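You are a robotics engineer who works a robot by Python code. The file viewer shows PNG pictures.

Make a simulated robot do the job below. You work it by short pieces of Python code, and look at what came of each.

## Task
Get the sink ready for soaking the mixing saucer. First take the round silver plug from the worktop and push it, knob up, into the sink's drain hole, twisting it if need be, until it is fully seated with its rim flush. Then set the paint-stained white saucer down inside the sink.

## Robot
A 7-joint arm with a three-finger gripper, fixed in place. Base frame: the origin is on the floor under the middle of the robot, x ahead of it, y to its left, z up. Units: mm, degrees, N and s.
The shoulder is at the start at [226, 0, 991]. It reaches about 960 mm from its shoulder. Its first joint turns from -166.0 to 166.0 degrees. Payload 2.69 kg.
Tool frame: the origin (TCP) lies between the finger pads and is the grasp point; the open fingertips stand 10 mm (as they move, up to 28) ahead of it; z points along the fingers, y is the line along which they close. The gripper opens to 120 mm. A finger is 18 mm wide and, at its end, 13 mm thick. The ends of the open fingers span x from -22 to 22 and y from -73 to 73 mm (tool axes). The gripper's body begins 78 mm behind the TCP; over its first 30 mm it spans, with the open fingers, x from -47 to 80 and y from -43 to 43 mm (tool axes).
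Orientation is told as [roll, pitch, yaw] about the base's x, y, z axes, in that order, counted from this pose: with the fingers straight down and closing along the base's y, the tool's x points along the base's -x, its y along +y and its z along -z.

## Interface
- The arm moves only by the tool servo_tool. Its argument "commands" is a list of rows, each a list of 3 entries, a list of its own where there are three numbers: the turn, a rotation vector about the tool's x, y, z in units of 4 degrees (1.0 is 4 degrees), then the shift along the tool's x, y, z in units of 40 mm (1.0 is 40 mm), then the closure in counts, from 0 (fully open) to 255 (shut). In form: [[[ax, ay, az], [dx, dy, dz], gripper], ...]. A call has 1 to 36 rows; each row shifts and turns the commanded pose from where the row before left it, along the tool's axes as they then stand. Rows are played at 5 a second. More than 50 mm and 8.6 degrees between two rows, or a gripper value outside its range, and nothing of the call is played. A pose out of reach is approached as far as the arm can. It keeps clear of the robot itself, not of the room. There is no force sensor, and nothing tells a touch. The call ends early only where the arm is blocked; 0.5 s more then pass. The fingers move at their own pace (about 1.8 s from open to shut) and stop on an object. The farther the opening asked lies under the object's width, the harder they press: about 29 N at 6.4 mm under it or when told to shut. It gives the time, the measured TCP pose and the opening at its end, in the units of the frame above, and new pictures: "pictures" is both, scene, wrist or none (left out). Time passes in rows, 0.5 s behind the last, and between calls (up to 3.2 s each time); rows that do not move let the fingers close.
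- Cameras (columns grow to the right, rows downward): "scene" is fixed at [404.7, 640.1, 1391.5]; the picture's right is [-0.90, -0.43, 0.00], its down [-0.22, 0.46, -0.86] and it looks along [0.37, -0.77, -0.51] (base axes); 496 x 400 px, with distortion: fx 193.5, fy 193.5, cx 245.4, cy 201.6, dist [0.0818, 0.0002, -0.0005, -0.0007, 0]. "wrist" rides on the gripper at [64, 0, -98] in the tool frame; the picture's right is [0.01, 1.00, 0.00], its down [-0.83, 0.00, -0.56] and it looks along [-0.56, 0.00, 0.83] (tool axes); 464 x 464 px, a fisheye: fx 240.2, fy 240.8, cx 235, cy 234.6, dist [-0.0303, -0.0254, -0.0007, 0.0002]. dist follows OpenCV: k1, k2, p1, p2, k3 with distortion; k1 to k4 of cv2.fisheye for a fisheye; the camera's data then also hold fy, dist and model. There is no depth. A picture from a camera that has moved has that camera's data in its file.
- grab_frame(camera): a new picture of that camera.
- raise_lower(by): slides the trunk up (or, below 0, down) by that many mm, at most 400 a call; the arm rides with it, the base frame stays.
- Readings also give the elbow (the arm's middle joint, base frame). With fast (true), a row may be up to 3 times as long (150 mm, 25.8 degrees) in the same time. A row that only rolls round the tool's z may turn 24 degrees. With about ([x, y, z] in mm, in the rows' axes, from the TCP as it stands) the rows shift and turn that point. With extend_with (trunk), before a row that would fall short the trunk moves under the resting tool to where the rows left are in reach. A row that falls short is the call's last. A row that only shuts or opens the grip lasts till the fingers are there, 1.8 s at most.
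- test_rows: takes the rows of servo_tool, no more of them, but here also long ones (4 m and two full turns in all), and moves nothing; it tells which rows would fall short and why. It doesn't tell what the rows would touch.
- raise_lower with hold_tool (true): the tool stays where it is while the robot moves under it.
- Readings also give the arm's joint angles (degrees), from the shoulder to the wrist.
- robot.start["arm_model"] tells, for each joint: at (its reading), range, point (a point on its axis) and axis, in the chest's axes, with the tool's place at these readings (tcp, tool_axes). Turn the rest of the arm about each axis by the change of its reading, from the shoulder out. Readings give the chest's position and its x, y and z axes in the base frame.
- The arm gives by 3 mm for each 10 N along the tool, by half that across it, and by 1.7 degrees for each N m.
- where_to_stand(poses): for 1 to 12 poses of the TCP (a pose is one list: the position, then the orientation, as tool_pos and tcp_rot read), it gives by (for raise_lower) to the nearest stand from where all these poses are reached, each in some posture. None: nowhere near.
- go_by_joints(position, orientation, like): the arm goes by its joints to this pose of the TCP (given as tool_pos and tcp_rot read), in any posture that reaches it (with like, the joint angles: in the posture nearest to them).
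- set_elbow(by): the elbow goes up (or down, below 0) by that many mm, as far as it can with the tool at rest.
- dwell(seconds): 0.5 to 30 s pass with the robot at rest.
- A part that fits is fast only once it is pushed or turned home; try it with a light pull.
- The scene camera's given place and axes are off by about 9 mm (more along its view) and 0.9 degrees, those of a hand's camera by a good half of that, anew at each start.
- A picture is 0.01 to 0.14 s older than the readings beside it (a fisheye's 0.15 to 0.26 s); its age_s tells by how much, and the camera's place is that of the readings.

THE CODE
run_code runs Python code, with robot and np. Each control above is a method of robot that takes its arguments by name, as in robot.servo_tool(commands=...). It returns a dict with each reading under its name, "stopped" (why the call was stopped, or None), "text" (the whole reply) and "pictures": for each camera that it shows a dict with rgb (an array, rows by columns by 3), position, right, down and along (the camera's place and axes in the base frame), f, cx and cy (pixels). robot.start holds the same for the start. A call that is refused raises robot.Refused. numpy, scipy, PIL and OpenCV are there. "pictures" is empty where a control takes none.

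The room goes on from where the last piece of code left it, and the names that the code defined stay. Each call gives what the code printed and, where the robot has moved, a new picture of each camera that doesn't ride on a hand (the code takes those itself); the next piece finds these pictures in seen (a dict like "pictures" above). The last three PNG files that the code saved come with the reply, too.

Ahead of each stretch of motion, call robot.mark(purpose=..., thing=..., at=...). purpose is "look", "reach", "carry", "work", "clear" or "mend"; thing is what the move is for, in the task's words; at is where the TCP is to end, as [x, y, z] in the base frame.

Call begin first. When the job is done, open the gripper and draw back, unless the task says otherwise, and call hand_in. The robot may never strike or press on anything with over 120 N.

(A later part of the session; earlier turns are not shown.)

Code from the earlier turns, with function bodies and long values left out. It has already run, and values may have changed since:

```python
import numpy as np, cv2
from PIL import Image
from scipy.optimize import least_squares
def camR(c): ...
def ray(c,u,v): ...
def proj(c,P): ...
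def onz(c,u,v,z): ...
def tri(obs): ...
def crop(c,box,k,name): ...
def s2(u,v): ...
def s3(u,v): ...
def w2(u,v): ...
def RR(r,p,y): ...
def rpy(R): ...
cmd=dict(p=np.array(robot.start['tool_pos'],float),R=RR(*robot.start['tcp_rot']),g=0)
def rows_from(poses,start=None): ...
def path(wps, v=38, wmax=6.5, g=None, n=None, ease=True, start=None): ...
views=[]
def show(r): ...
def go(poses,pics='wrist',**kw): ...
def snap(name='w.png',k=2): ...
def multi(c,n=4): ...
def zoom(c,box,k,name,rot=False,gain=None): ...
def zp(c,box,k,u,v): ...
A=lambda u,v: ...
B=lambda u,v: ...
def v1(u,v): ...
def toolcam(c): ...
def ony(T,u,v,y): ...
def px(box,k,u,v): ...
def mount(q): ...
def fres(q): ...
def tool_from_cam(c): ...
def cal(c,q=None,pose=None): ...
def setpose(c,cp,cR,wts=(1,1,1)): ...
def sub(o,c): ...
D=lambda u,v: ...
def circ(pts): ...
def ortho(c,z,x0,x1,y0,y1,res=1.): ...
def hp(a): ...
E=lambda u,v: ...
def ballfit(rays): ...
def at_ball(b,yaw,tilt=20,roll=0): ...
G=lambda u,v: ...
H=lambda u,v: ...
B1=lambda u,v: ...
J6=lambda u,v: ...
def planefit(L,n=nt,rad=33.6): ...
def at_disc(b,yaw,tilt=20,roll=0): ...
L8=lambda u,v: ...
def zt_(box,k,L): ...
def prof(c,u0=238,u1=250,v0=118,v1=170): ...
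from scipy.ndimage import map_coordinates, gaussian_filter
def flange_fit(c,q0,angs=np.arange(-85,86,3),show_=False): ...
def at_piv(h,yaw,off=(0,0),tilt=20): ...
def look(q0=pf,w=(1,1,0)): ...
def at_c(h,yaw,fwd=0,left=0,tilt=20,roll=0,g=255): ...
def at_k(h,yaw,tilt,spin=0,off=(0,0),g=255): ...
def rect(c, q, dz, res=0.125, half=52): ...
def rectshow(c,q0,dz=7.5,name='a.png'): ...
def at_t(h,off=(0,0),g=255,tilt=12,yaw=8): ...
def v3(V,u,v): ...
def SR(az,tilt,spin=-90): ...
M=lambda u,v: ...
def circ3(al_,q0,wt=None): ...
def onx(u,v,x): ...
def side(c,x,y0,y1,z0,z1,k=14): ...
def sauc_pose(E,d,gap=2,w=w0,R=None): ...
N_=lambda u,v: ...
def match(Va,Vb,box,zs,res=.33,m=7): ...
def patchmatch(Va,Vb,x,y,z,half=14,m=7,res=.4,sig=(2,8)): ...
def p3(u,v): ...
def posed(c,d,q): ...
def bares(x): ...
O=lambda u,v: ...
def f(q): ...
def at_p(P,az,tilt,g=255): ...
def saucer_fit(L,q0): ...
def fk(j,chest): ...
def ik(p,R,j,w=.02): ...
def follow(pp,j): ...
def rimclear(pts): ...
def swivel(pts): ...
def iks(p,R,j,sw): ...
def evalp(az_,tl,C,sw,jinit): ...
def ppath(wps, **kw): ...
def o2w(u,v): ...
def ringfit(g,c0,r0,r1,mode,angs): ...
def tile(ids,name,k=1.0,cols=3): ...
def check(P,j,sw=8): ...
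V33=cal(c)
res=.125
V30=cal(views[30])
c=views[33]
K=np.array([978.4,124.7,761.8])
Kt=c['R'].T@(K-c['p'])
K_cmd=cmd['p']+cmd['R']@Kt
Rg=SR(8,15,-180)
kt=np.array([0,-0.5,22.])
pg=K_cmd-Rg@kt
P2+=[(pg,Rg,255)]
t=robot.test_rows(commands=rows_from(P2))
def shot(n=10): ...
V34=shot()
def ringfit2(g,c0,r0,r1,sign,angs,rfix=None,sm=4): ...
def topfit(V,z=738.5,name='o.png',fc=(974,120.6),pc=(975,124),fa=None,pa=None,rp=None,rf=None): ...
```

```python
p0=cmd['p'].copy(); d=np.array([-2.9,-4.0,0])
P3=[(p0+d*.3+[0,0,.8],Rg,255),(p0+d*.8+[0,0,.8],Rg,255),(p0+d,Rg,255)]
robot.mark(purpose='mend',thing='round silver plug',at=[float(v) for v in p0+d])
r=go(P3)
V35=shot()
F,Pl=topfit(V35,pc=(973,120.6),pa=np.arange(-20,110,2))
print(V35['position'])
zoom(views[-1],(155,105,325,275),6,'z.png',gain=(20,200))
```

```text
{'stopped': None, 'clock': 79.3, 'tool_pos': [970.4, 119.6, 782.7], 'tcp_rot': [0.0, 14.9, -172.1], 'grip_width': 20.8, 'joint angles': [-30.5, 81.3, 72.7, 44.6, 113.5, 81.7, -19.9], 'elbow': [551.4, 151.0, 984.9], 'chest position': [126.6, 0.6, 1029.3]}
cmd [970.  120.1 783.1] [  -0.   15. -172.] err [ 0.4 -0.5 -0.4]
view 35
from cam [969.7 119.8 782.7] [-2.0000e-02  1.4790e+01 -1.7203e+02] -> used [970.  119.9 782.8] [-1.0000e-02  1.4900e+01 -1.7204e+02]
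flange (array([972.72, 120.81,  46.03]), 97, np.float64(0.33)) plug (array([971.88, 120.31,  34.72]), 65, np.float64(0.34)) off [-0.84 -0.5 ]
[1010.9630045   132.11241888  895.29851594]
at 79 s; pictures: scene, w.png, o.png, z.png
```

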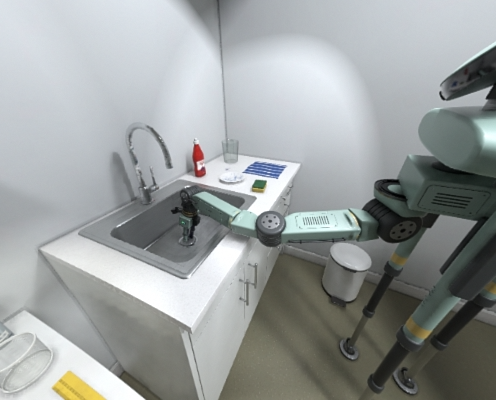

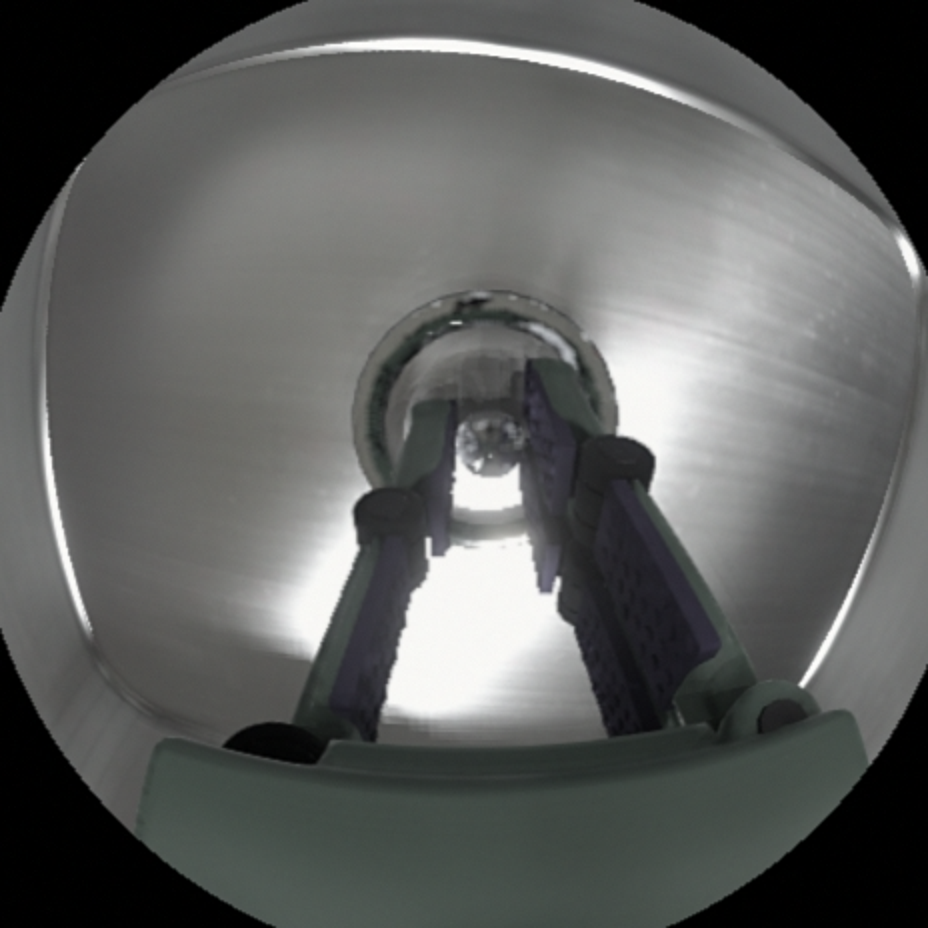

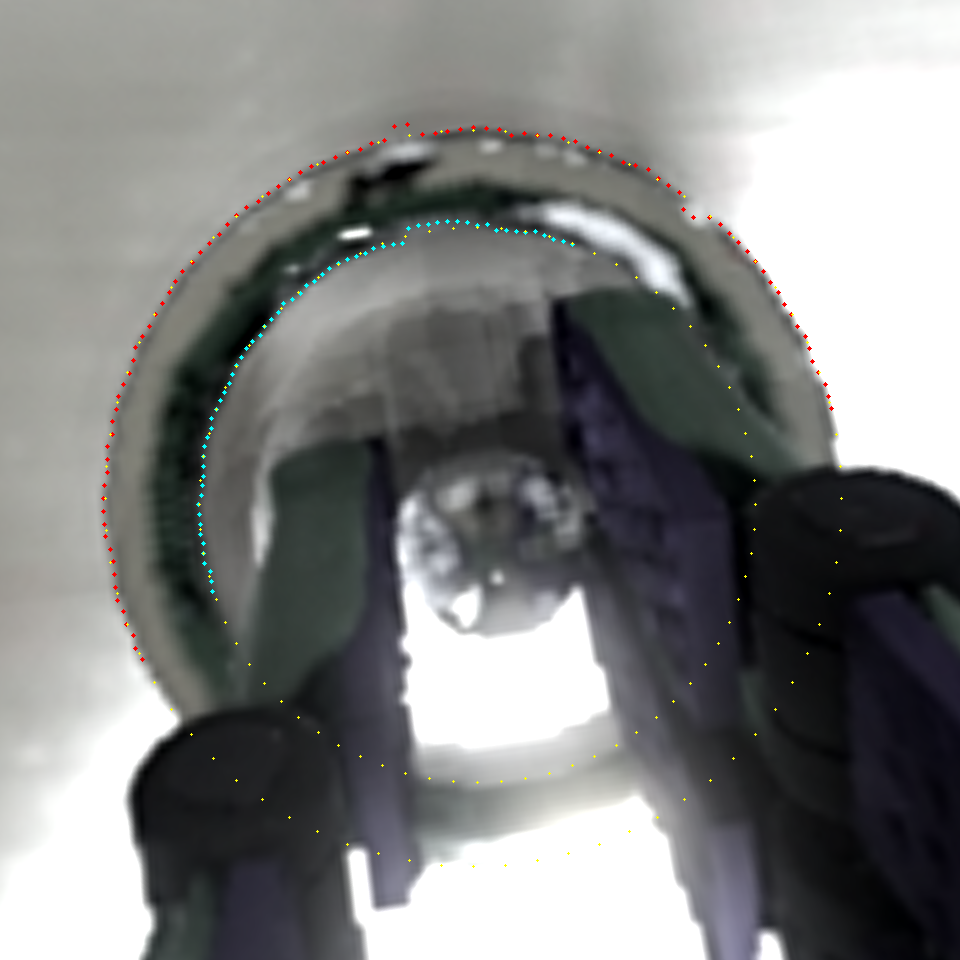

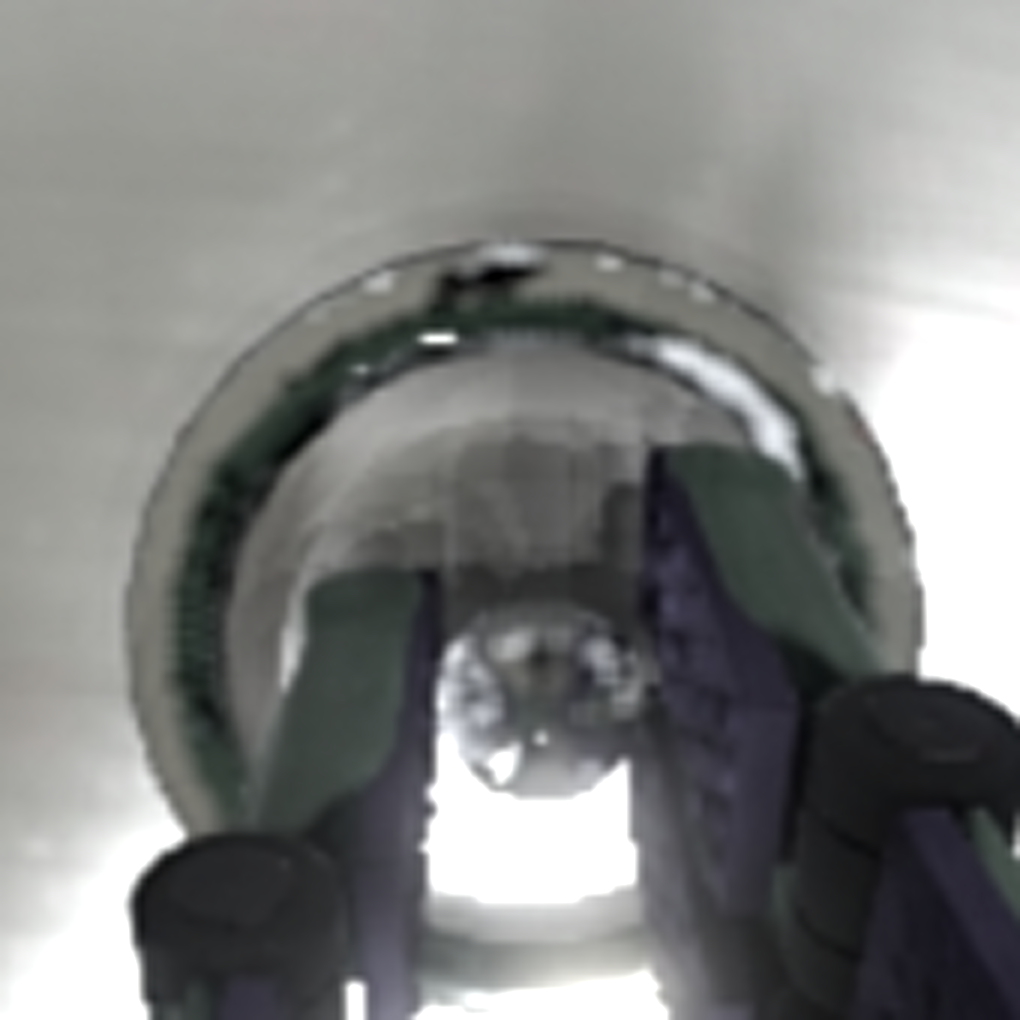

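```python
pc0=cmd['p'].copy(); fw=np.array([np.cos(np.radians(8)),np.sin(np.radians(8)),0])
P4=[(pc0+fw*.9*s_+[0,.2*min(1,3*s_),-12*s_],Rg,255) for s_ in (.15,.35,.6,.85,1.)]
robot.mark(purpose='work',thing='round silver plug',at=[float(v) for v in pc0+[0,0,-3]])
r=go(P4)
def shot2(n=10):
    c=snap('w.png',2); setpose(c,cmd['p'],cmd['R'],(1,1,0)); c['avg']=multi('wrist',n); return cal(c)
V36=shot2()
F,Pl=topfit(V36,fc=(973,120.8),pc=(972.5,120.6),pa=np.arange(-20,110,2))
print(V36['position'])
zoom(views[-1],(155,105,325,275),6,'z.png',gain=(20,200))
```

```text
{'stopped': None, 'clock': 80.4, 'tool_pos': [969.5, 118.0, 780.0], 'tcp_rot': [0.2, 14.8, -172.1], 'grip_width': 20.3, 'joint angles': [-30.0, 81.2, 72.7, 43.5, 113.3, 81.3, -19.3], 'elbow': [547.9, 149.3, 983.0], 'chest position': [124.4, 0.4, 1028.9]}
cmd [970.9 120.4 771.1] [  -0.   15. -172.] err [-1.4 -2.4  8.9]
view 36
from cam [970.7 118.4 780.2] [   0.2    14.74 -172.05] -> used [970.1 118.2 780.1] [   0.2    14.77 -172.08]
flange (array([973.96, 118.75,  45.56]), 97, np.float64(0.19)) plug (array([972.55, 118.47,  34.31]), 65, np.float64(0.35)) off [-1.41 -0.28]
[1011.22752143  130.80878237  892.47328586]
at 80 s; pictures: scene, w.png, o.png, z.png
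```

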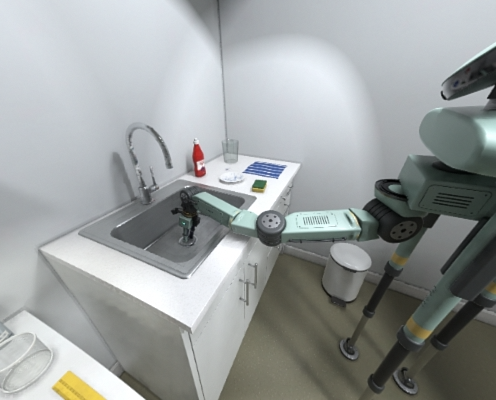

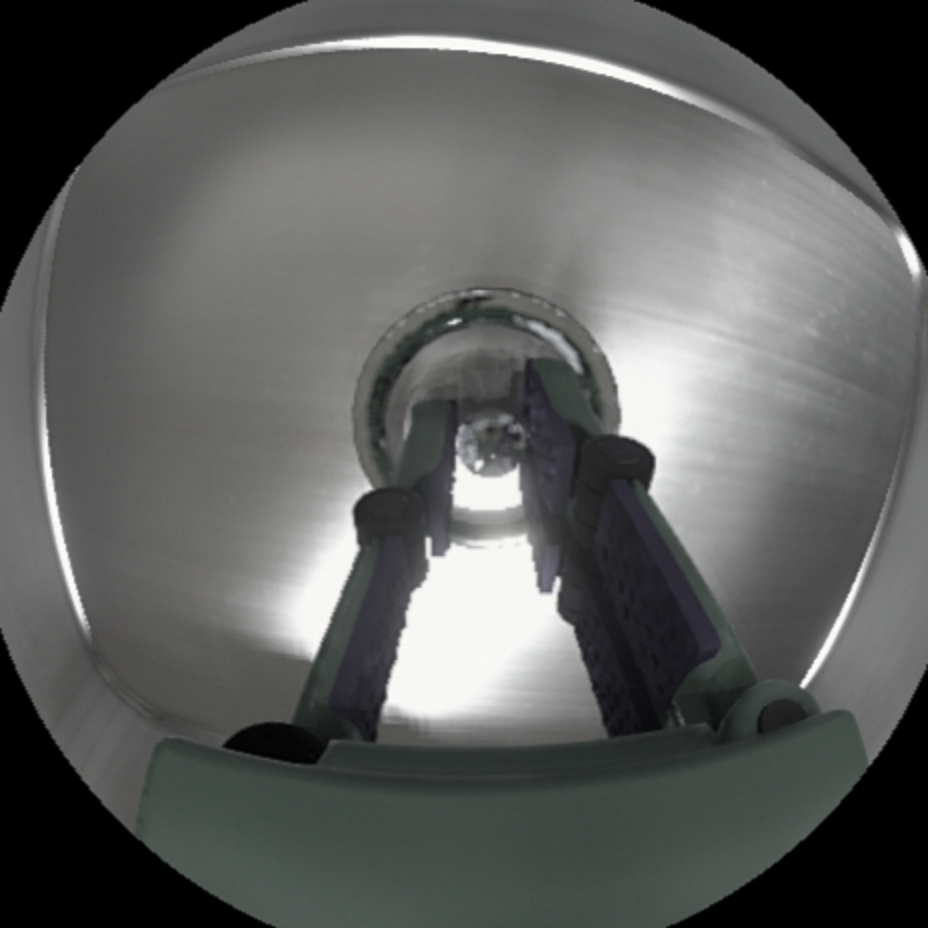

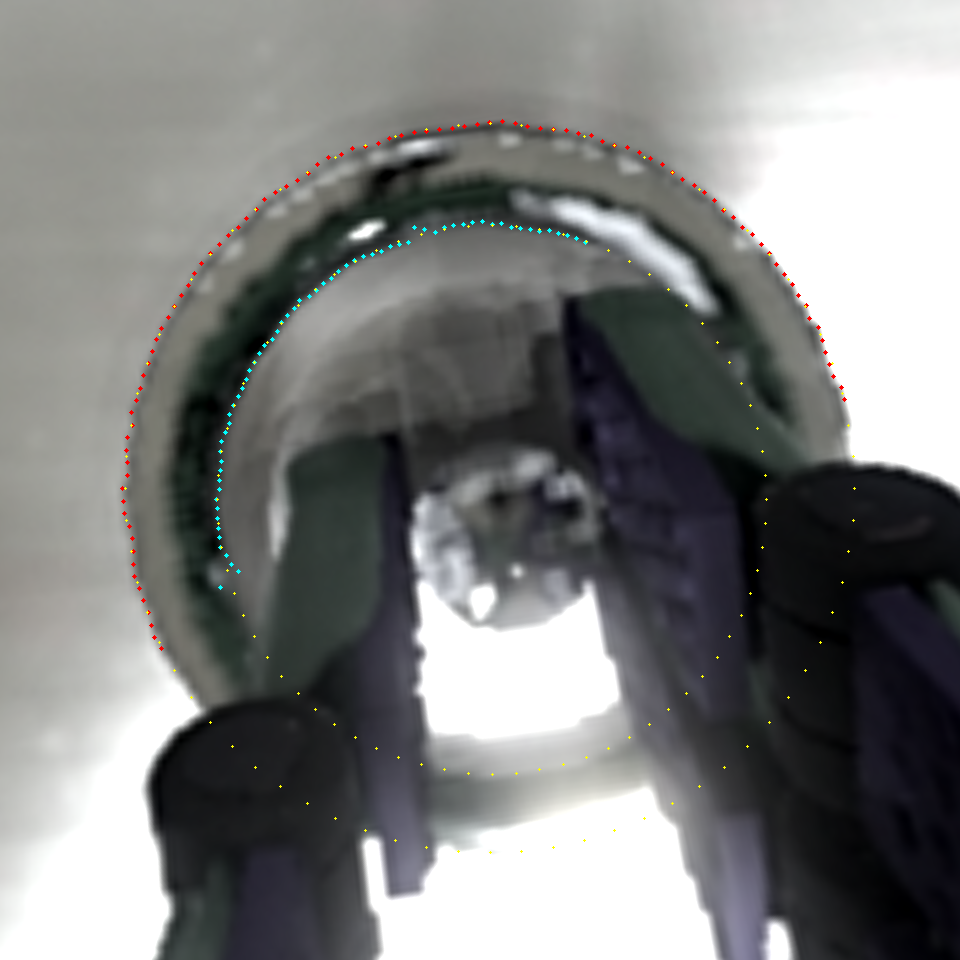

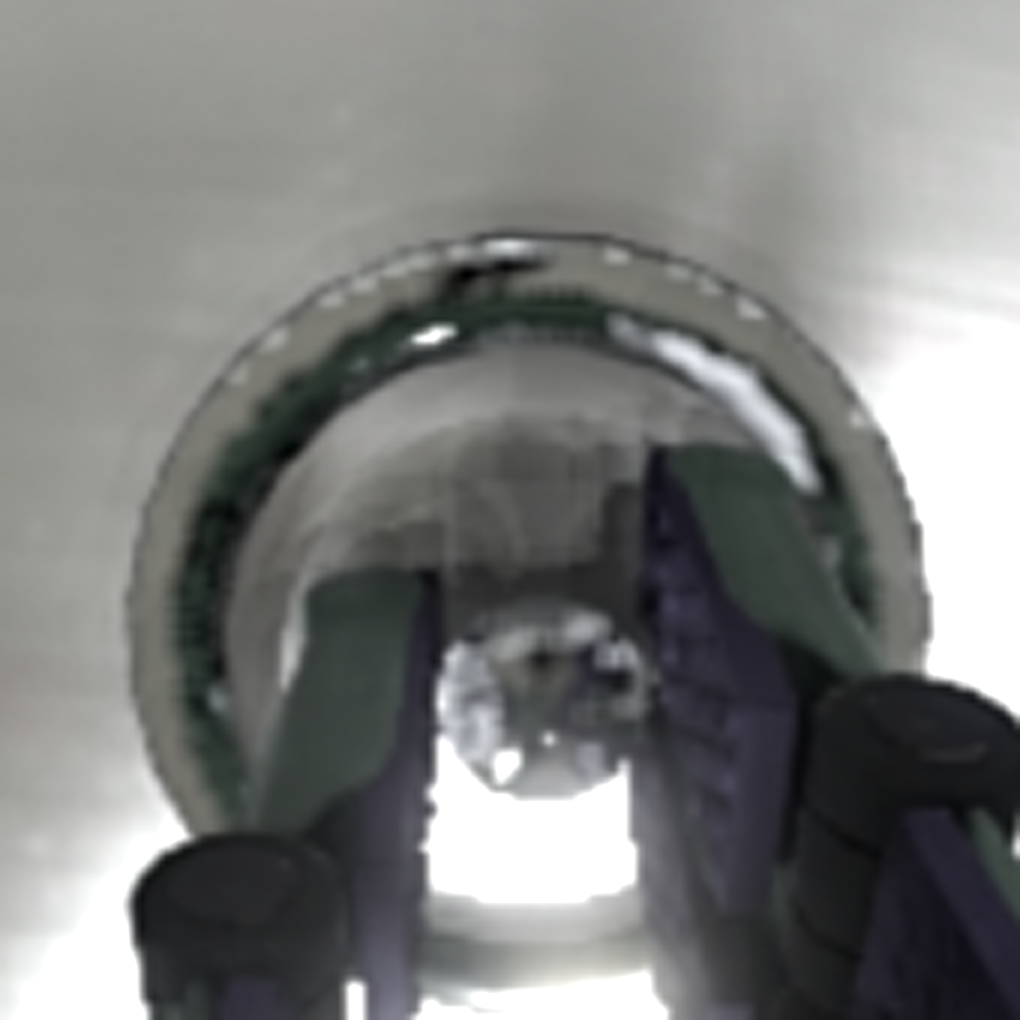

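```python
Kc=pc0+Rg@kt+[0,.2,0]
def tw(an,dz,f_=0.,g=255,Kc_=None):
    R=SR(8+an,15,-180); u=np.array([np.cos(np.radians(8+an)),np.sin(np.radians(8+an)),0])
    return ((Kc if Kc_ is None else Kc_)-R@kt+u*f_+[0,0,-dz],R,g)
seq=[(-4,13),(-11,14),(-18,15),(-23,16),(-23,16),(-17,17),(-10,17),(-3,17),(4,17),(11,17),(17,17),(21,17),(21,17),(15,17),(8,17),(3,17),(0,17),(0,17)]
P5=[tw(a_,dz,f_=0.12*(dz-2)) for a_,dz in seq]
t=robot.test_rows(commands=rows_from(P5)); print(t['text'])
robot.mark(purpose='work',thing='round silver plug',at=[float(v) for v in pc0+[0,0,-3]])
r=go(P5)
V37=shot2()
F,Pl=topfit(V37,fc=(973.5,119.5),pc=(972.5,119.5),pa=np.arange(-20,110,2))
print(V37['position'])
zoom(views[-1],(155,105,325,275),6,'z.png',gain=(20,200))
```

```text
every row is in reach
{'stopped': None, 'clock': 84.1, 'tool_pos': [974.3, 117.1, 778.8], 'tcp_rot': [1.4, 15.8, -171.0], 'grip_width': 19.9, 'joint angles': [-29.9, 81.5, 73.7, 43.0, 111.8, 79.6, -20.1], 'elbow': [552.6, 153.0, 985.9], 'chest position': [124.6, 0.1, 1028.8]}
cmd [971.8 120.6 766.1] [  -0.   15. -172.] err [ 2.5 -3.5 12.7]
view 37
from cam [975.1 117.7 779.9] [   1.31   15.65 -170.96] -> used [974.7 117.4 779.3] [   1.36   15.72 -170.98]
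flange (array([973.84, 120.18,  45.94]), 97, np.float64(0.19)) plug (array([976.73, 117.25,  35.37]), 65, np.float64(0.5)) off [ 2.89 -2.93]
[1013.47615704  132.45878371  892.23987249]
at 84 s; pictures: scene, w.png, o.png, z.png
```

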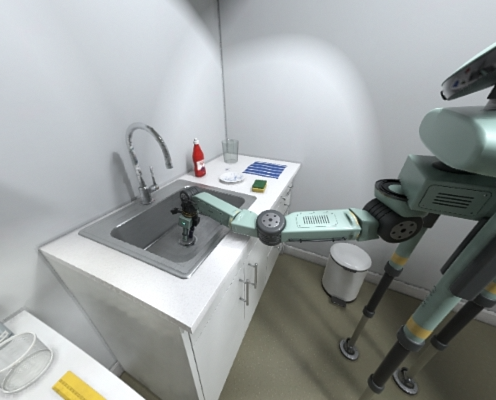

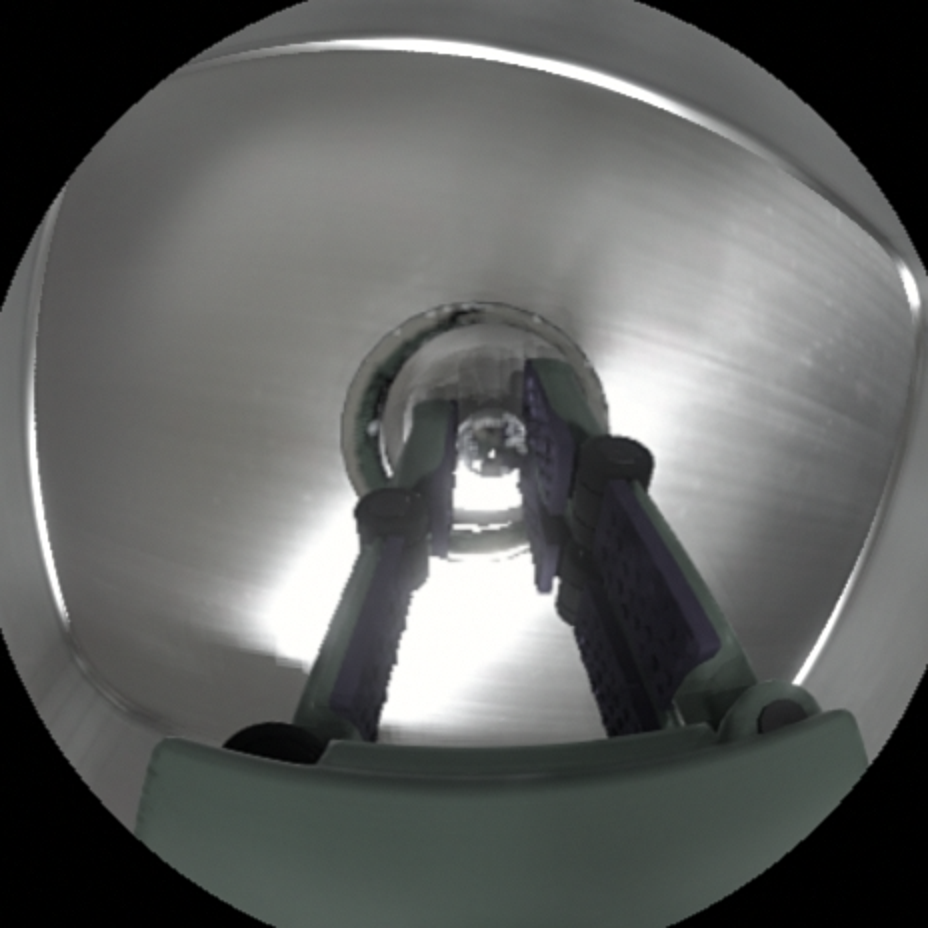

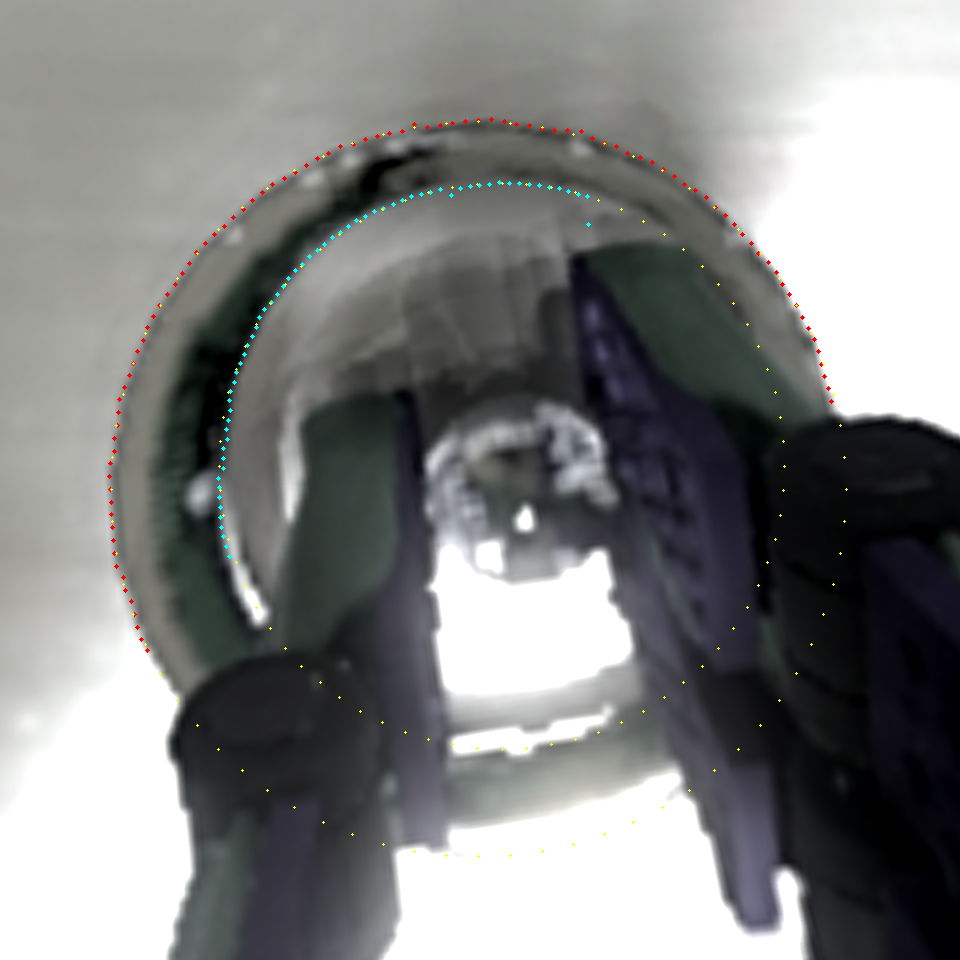

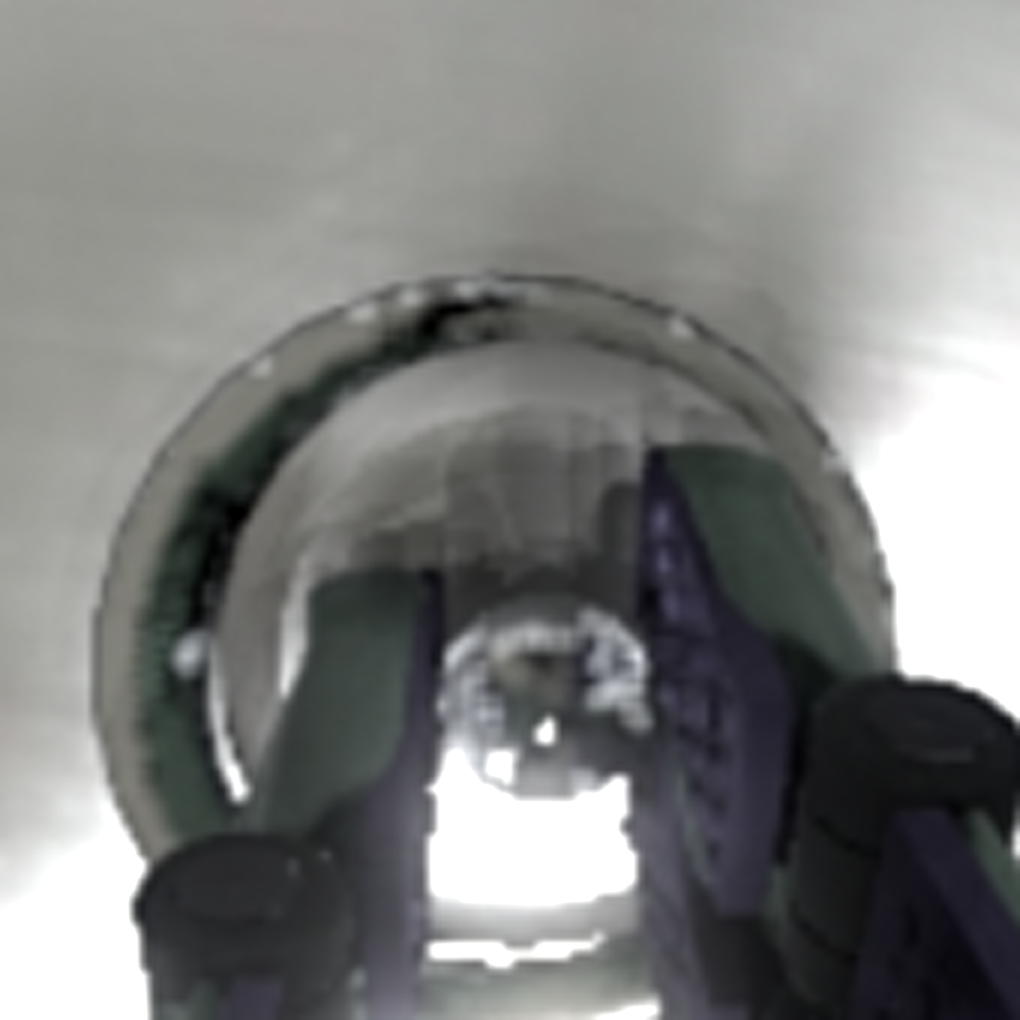

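```python
def pose_k(K,tilt,az=8,g=255):
    R=SR(az,tilt,-180); return (np.array(K,float)-R@kt,R,g)
K1=Kc+[4.2,-2.0,0]
P6=[pose_k(Kc+[2.8,-.7,-12],15),pose_k(Kc+[4,-1.7,-6],15.5),pose_k(K1+[-.6,0,-4],17.5),pose_k(K1+[-1.3,0,-4],20),pose_k(K1+[-1.5,0,-4],21),pose_k(K1+[-1.5,0,-4],21)]
robot.mark(purpose='mend',thing='round silver plug',at=[float(v) for v in P6[-1][0]])
r=go(P6)
V38=shot2()
F,Pl=topfit(V38,fc=(973.5,120),pc=(976,118),pa=np.arange(-20,110,2))
print(V38['position'])
ims=[np.clip((cv2.resize(views[i]['avg'][125:285,165:325].astype(np.float32),None,fx=4,fy=4,interpolation=cv2.INTER_CUBIC)-20)*1.4,0,255).astype(np.uint8) for i in (35,36,37,38)]
Image.fromarray(np.vstack([np.hstack(ims[:2]),np.hstack(ims[2:])])).save('z.png')
```

```text
{'stopped': None, 'clock': 85.4, 'tool_pos': [970.8, 116.4, 782.2], 'tcp_rot': [0.5, 20.7, -171.7], 'grip_width': 19.9, 'joint angles': [-35.1, 78.8, 73.1, 54.6, 117.3, 78.0, -25.2], 'elbow': [535.4, 178.2, 970.8], 'chest position': [126.3, -0.4, 1028.6]}
cmd [970.5 118.  778.4] [   0.   21. -172.] err [ 0.3 -1.6  3.8]
view 38
from cam [971.9 115.7 781.7] [   0.39   20.73 -171.8 ] -> used [971.3 116.  781.9] [   0.45   20.72 -171.75]
flange (array([973.63, 120.22,  46.  ]), 97, np.float64(0.29)) plug (array([977.94, 116.92,  35.37]), 65, np.float64(0.22)) off [ 4.31 -3.3 ]
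[1000.61690304  127.6035733   898.07968862]
at 85 s; pictures: scene, w.png, o.png, z.png
```

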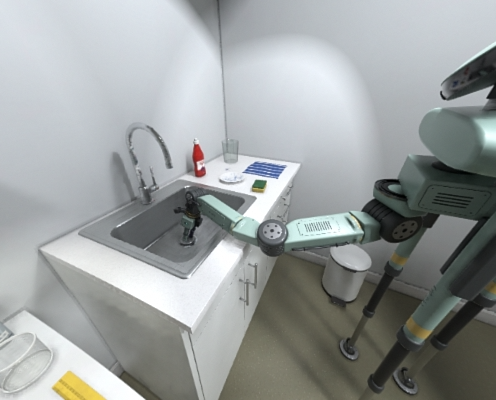

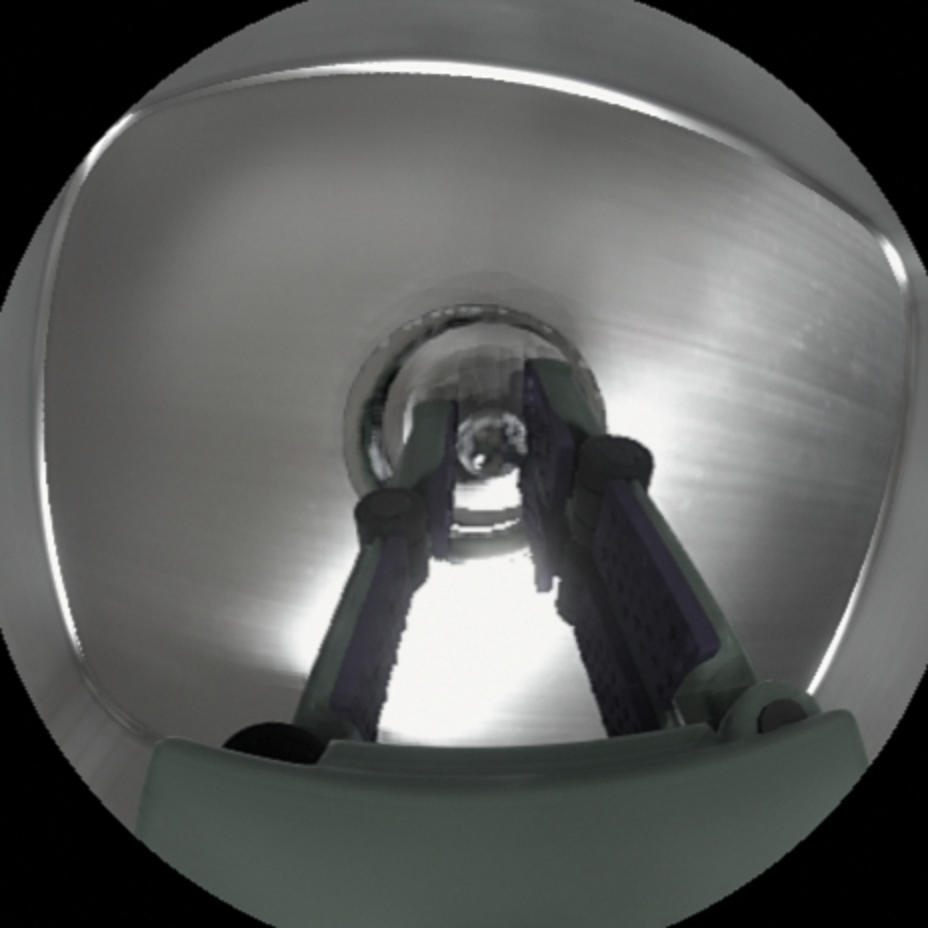

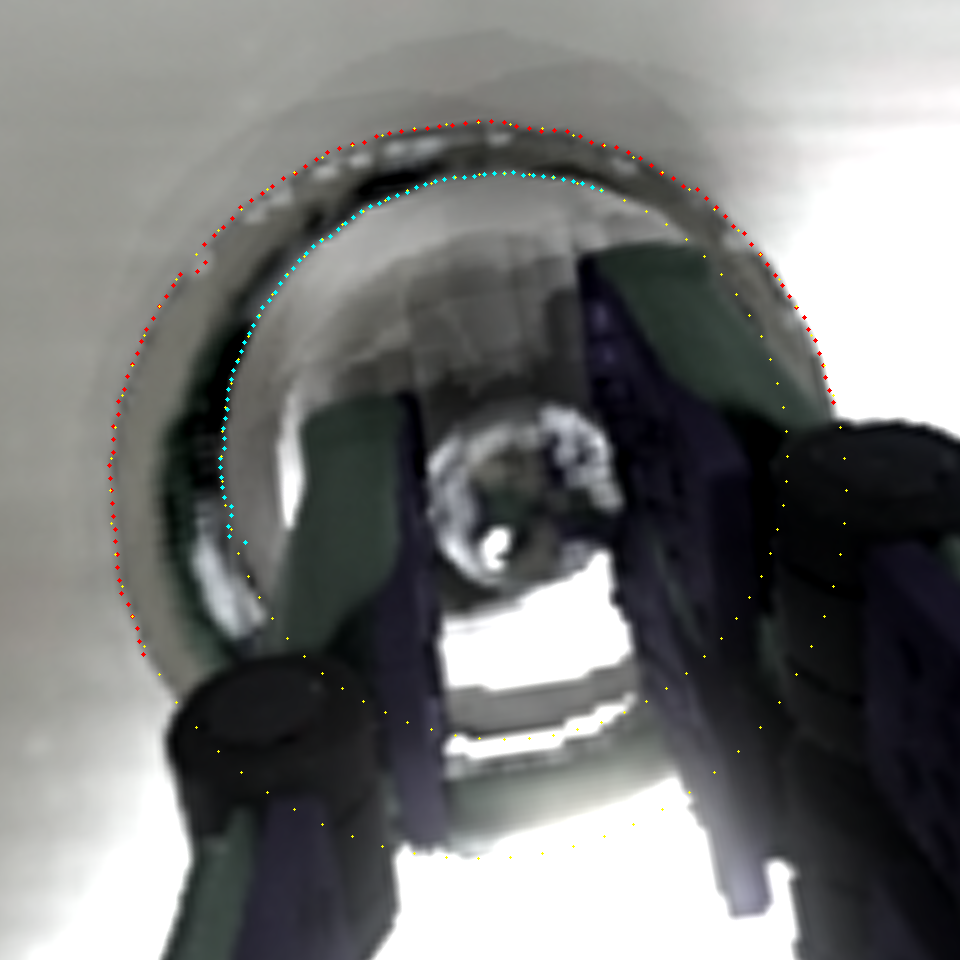

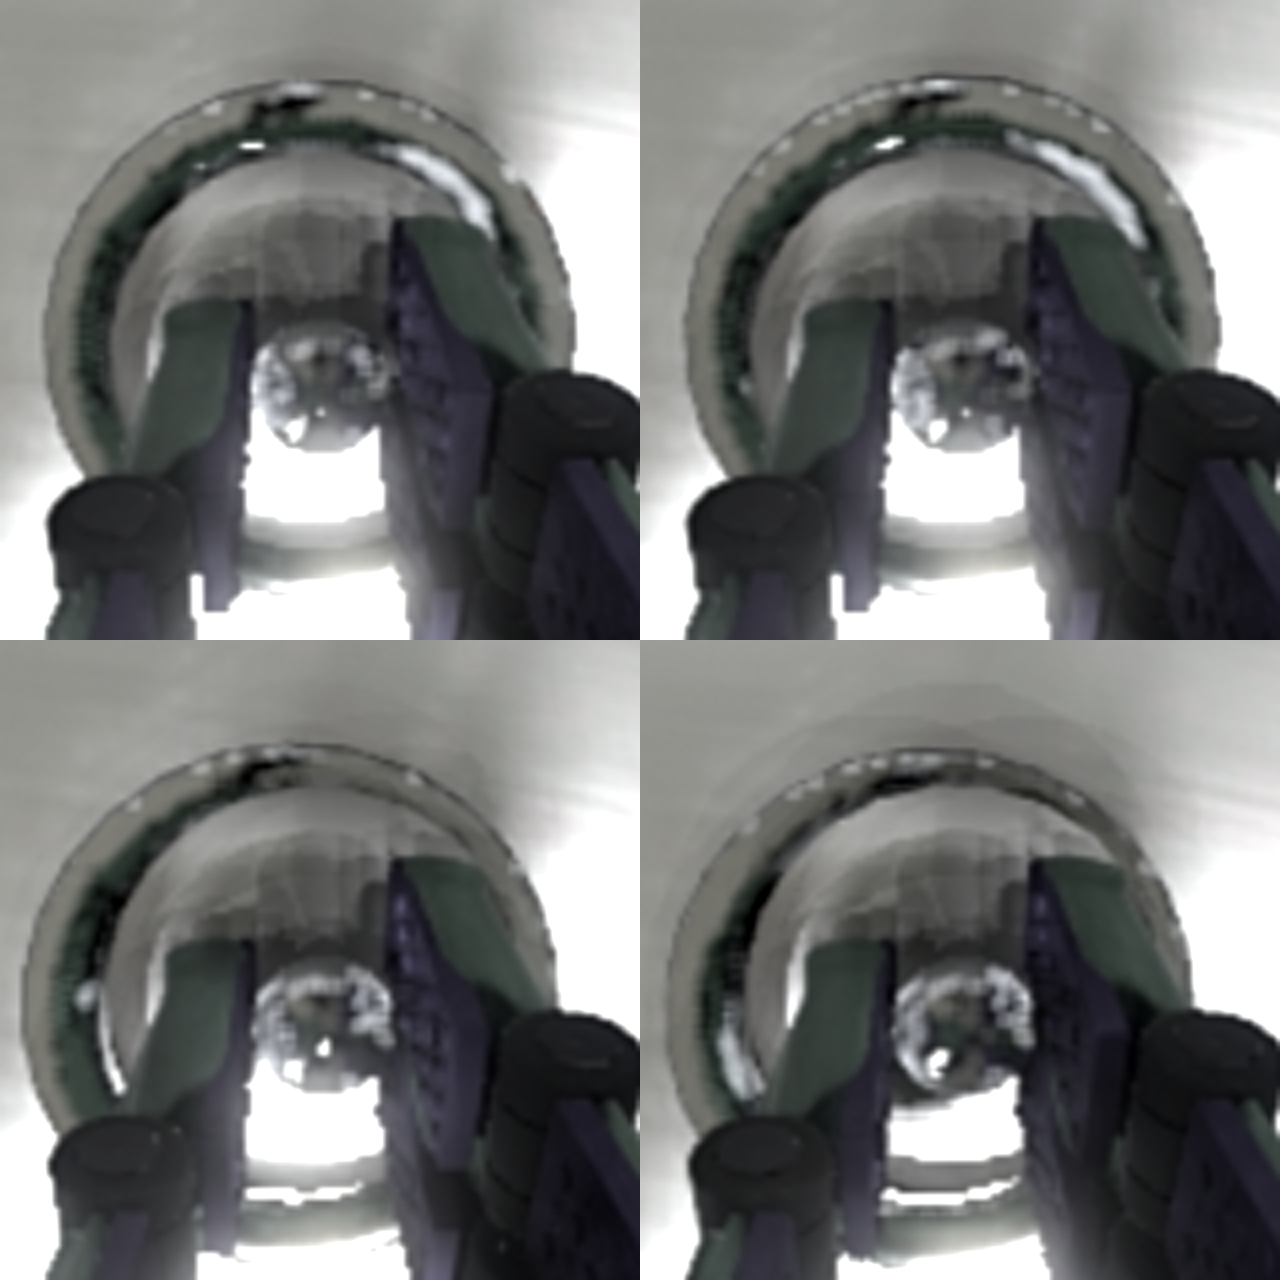

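```python
c37=views[37]; c38=views[38]
D37=np.array([977.9,118.2,742.0]); Dt=c37['R'].T@(D37-c37['p']); print('Dt',Dt)
c36=views[36]; print('Dt36',c36['R'].T@(np.array([973.96-1.0,118.75-.1,742-1.5])-c36['p']))
c35=views[35]; print('Dt35',c35['R'].T@(np.array([972.72-.4,120.81-.3,743])-c35['p']))
# drain centre in cmd coordinates, from the unloaded view 35
C_cmd=(pc0+Rg@(c35['R'].T@(np.array([972.72,120.81,738.5])-c35['p']))); print('C_cmd',C_cmd)
Rl=RR(0.6,15.3,-172)
ph=C_cmd+[0,0,3.5+15]-Rl@Dt; print(ph)
P7=path([((cmd['p']+ph)/2+[0,0,2],SR(8,18.5,-180)),(ph,Rl)],v=8,wmax=3,n=4,ease=False)
robot.mark(purpose='mend',thing='round silver plug',at=[float(v) for v in ph])
r=go(P7)
V39=shot()
F,Pl=topfit(V39,fc=(973.2,120.5),pc=(969,119.5),pa=np.arange(-20,110,2))
c=views[-1]; print('disc by model',c['p']+c['R']@Dt,'flange',F[0])
zoom(views[-1],(155,105,325,275),6,'z.png',gain=(20,200))
```

```text
Dt [-6.94501658 -1.16269249 36.81138777]
Dt36 [-7.27306076 -0.1951186  39.04115997]
Dt35 [-7.95190575 -0.3279426  39.08224031]
C_cmd [972.74155975 121.07928131 738.75422685]
[969.86173635 119.88976322 794.6033238 ]
{'stopped': None, 'clock': 86.6, 'tool_pos': [969.6, 119.6, 792.6], 'tcp_rot': [0.4, 15.3, -172.1], 'grip_width': 19.9, 'joint angles': [-30.9, 81.8, 71.9, 45.6, 113.5, 82.4, -20.1], 'elbow': [549.1, 158.0, 987.6], 'chest position': [126.4, -0.4, 1030.7]}
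cmd [969.9 119.9 794.6] [   0.6   15.3 -172. ] err [-0.3 -0.3 -2. ]
view 39
from cam [970.2 118.7 793.5] [   0.38   15.26 -172.06] -> used [969.9 119.4 793.6] [   0.46   15.29 -172.05]
flange (array([972.56, 119.4 ,  46.23]), 97, np.float64(0.25)) plug (array([967.95, 117.4 ,  34.11]), 62, np.float64(0.87)) off [-4.61 -2.  ]
disc by model [972.74146845 120.68009258 756.21477476] flange [972.56 119.4   46.23]
at 87 s; pictures: scene, w.png, o.png, z.png
```

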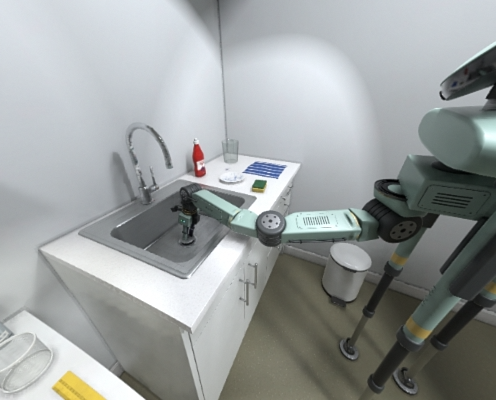

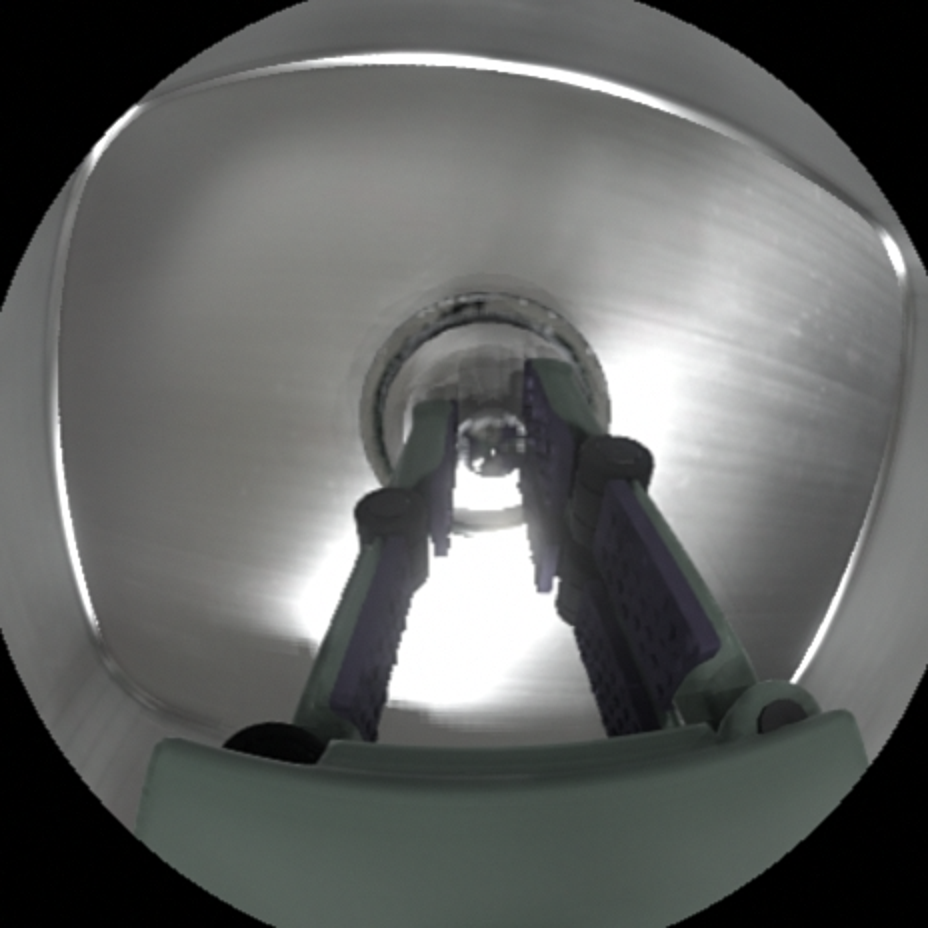

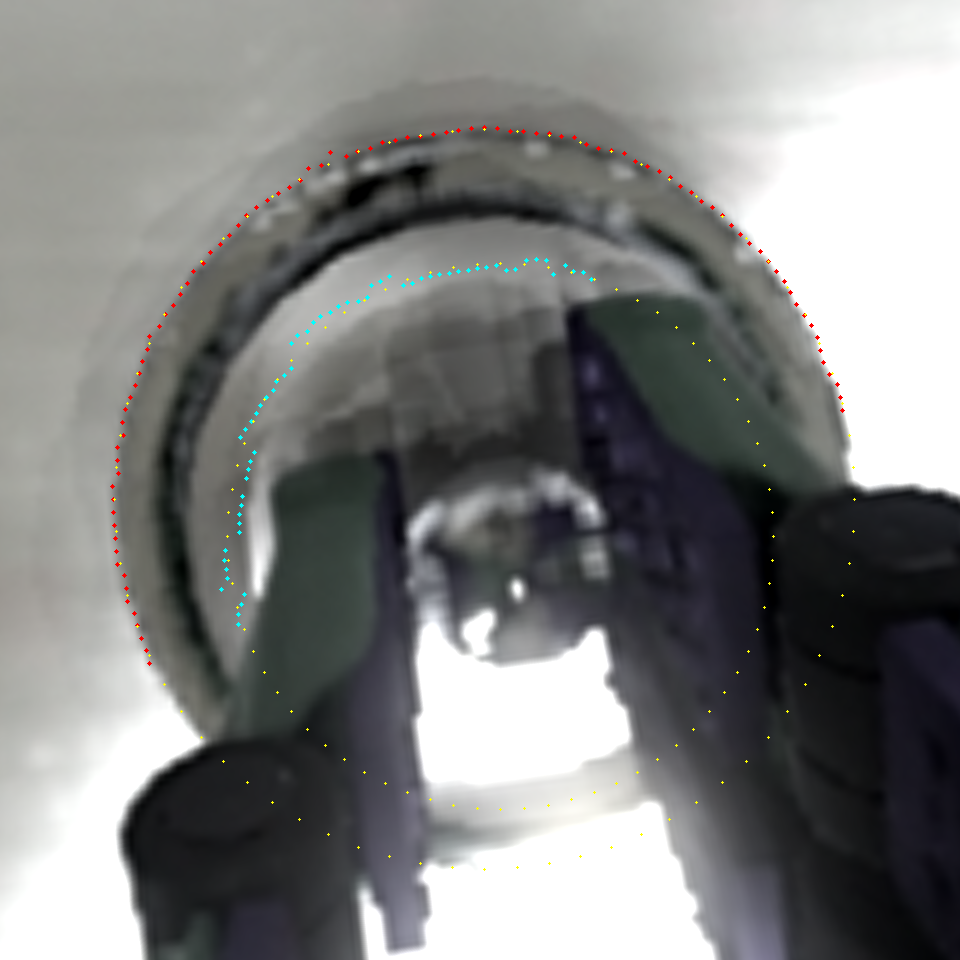

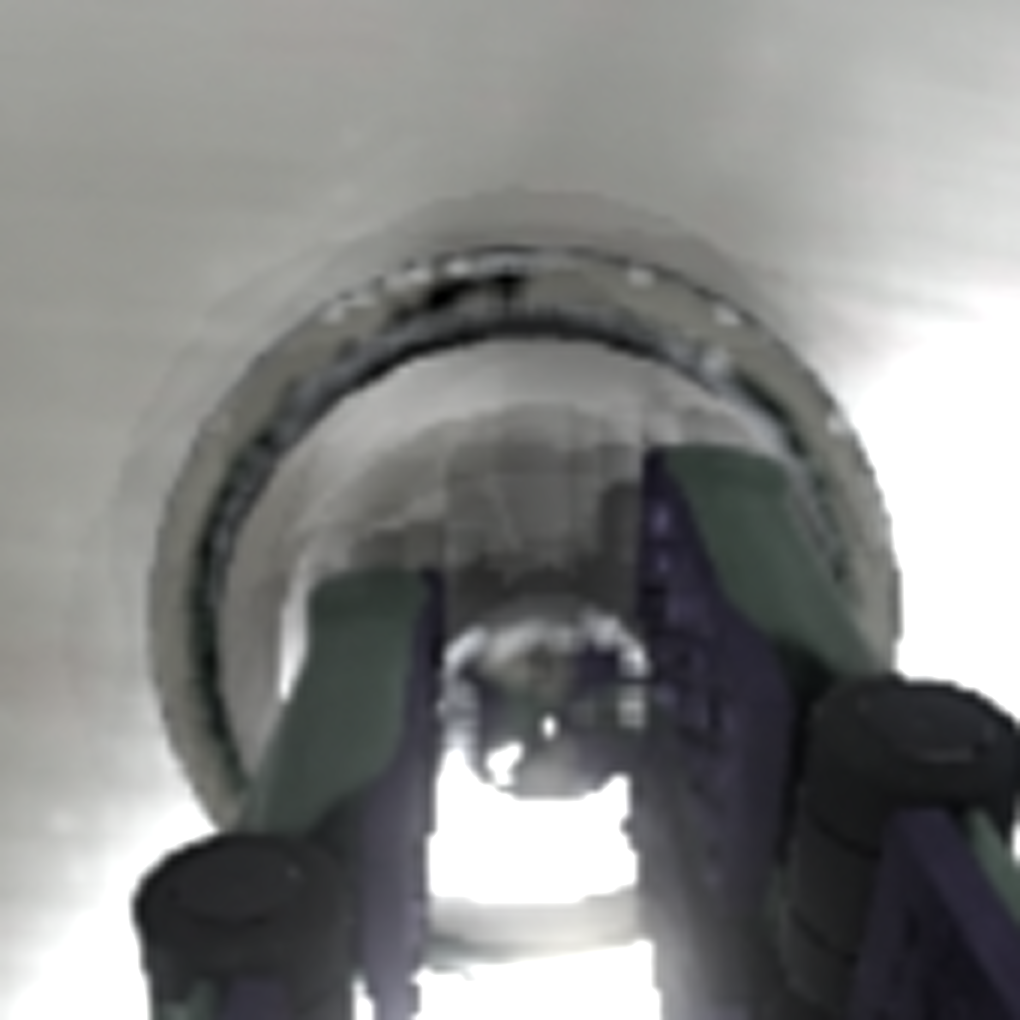

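```python
for zz in (755,756.2,757.5):
    o=ortho(V39,zz,915,1035,60,180,.125); g=o.mean(2)
    for rp in (None,33.9):
        print(zz,rp,ringfit2(g,(972.7,120.6),32,36,-1,np.arange(-24,110,2),rp)[:3])
# the same circle in the free views, at several heights above the flange
for V,fc,pc_,fa,pa,nm in ((V33,(975.5,122.5),(978.2,124.6),np.r_[np.arange(-56,98,2),np.arange(150,236,2)],np.arange(-100,100,2),33),(V30,(972.7,122),(975.4,124.6),np.arange(-170,80,2),np.arange(-180,180,2),30)):
    for z0 in (738.5,735.5):
        g=ortho(V,z0,915,1035,60,180,.125).mean(2); Ff=ringfit2(g,fc,44.3,48,1,fa)
        for h in (1.5,3.5,5.5):
            g=ortho(V,z0+h,915,1035,60,180,.125).mean(2); Pp=ringfit2(g,pc_,31.5,36.5,-1,pa)
            print(nm,z0,h,Ff[0],Pp[0],(Pp[0]-Ff[0])[:2].round(2))
```

```text
755 None (array([973.53, 119.85,  34.45]), 67, np.float64(0.15))
755 33.9 (array([974.02, 120.28,  33.9 ]), 67, np.float64(0.26))
756.2 None (array([973.82, 119.95,  34.18]), 67, np.float64(0.15))
756.2 33.9 (array([974.05, 120.18,  33.9 ]), 67, np.float64(0.15))
757.5 None (array([974.13, 120.06,  33.88]), 67, np.float64(0.14))
757.5 33.9 (array([974.12, 120.03,  33.9 ]), 67, np.float64(0.15))
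33 738.5 1.5 [976.1  123.27  45.18] [978.28 124.69  33.72] [2.18 1.42]
33 738.5 3.5 [976.1  123.27  45.18] [978.46 124.76  33.36] [2.36 1.49]
33 738.5 5.5 [976.1  123.27  45.18] [978.64 124.8   32.99] [2.54 1.53]
33 735.5 1.5 [975.83 123.18  45.87] [978.04 124.62  34.26] [2.21 1.44]
33 735.5 3.5 [975.83 123.18  45.87] [978.21 124.67  33.9 ] [2.38 1.49]
33 735.5 5.5 [975.83 123.18  45.87] [978.37 124.72  33.54] [2.54 1.54]
30 738.5 1.5 [973.81 121.75  45.89] [975.45 124.61  34.1 ] [1.64 2.86]
30 738.5 3.5 [973.81 121.75  45.89] [975.37 124.    33.84] [1.56 2.25]
30 738.5 5.5 [973.81 121.75  45.89] [975.31 123.39  33.57] [1.5  1.64]
30 735.5 1.5 [973.75 121.03  45.38] [975.57 125.5   34.51] [1.82 4.47]
30 735.5 3.5 [973.75 121.03  45.38] [975.48 124.92  34.25] [1.73 3.89]
30 735.5 5.5 [973.75 121.03  45.38] [975.41 124.31  33.97] [1.66 3.28]
at 87 s; pictures: none, as the robot has not moved
```

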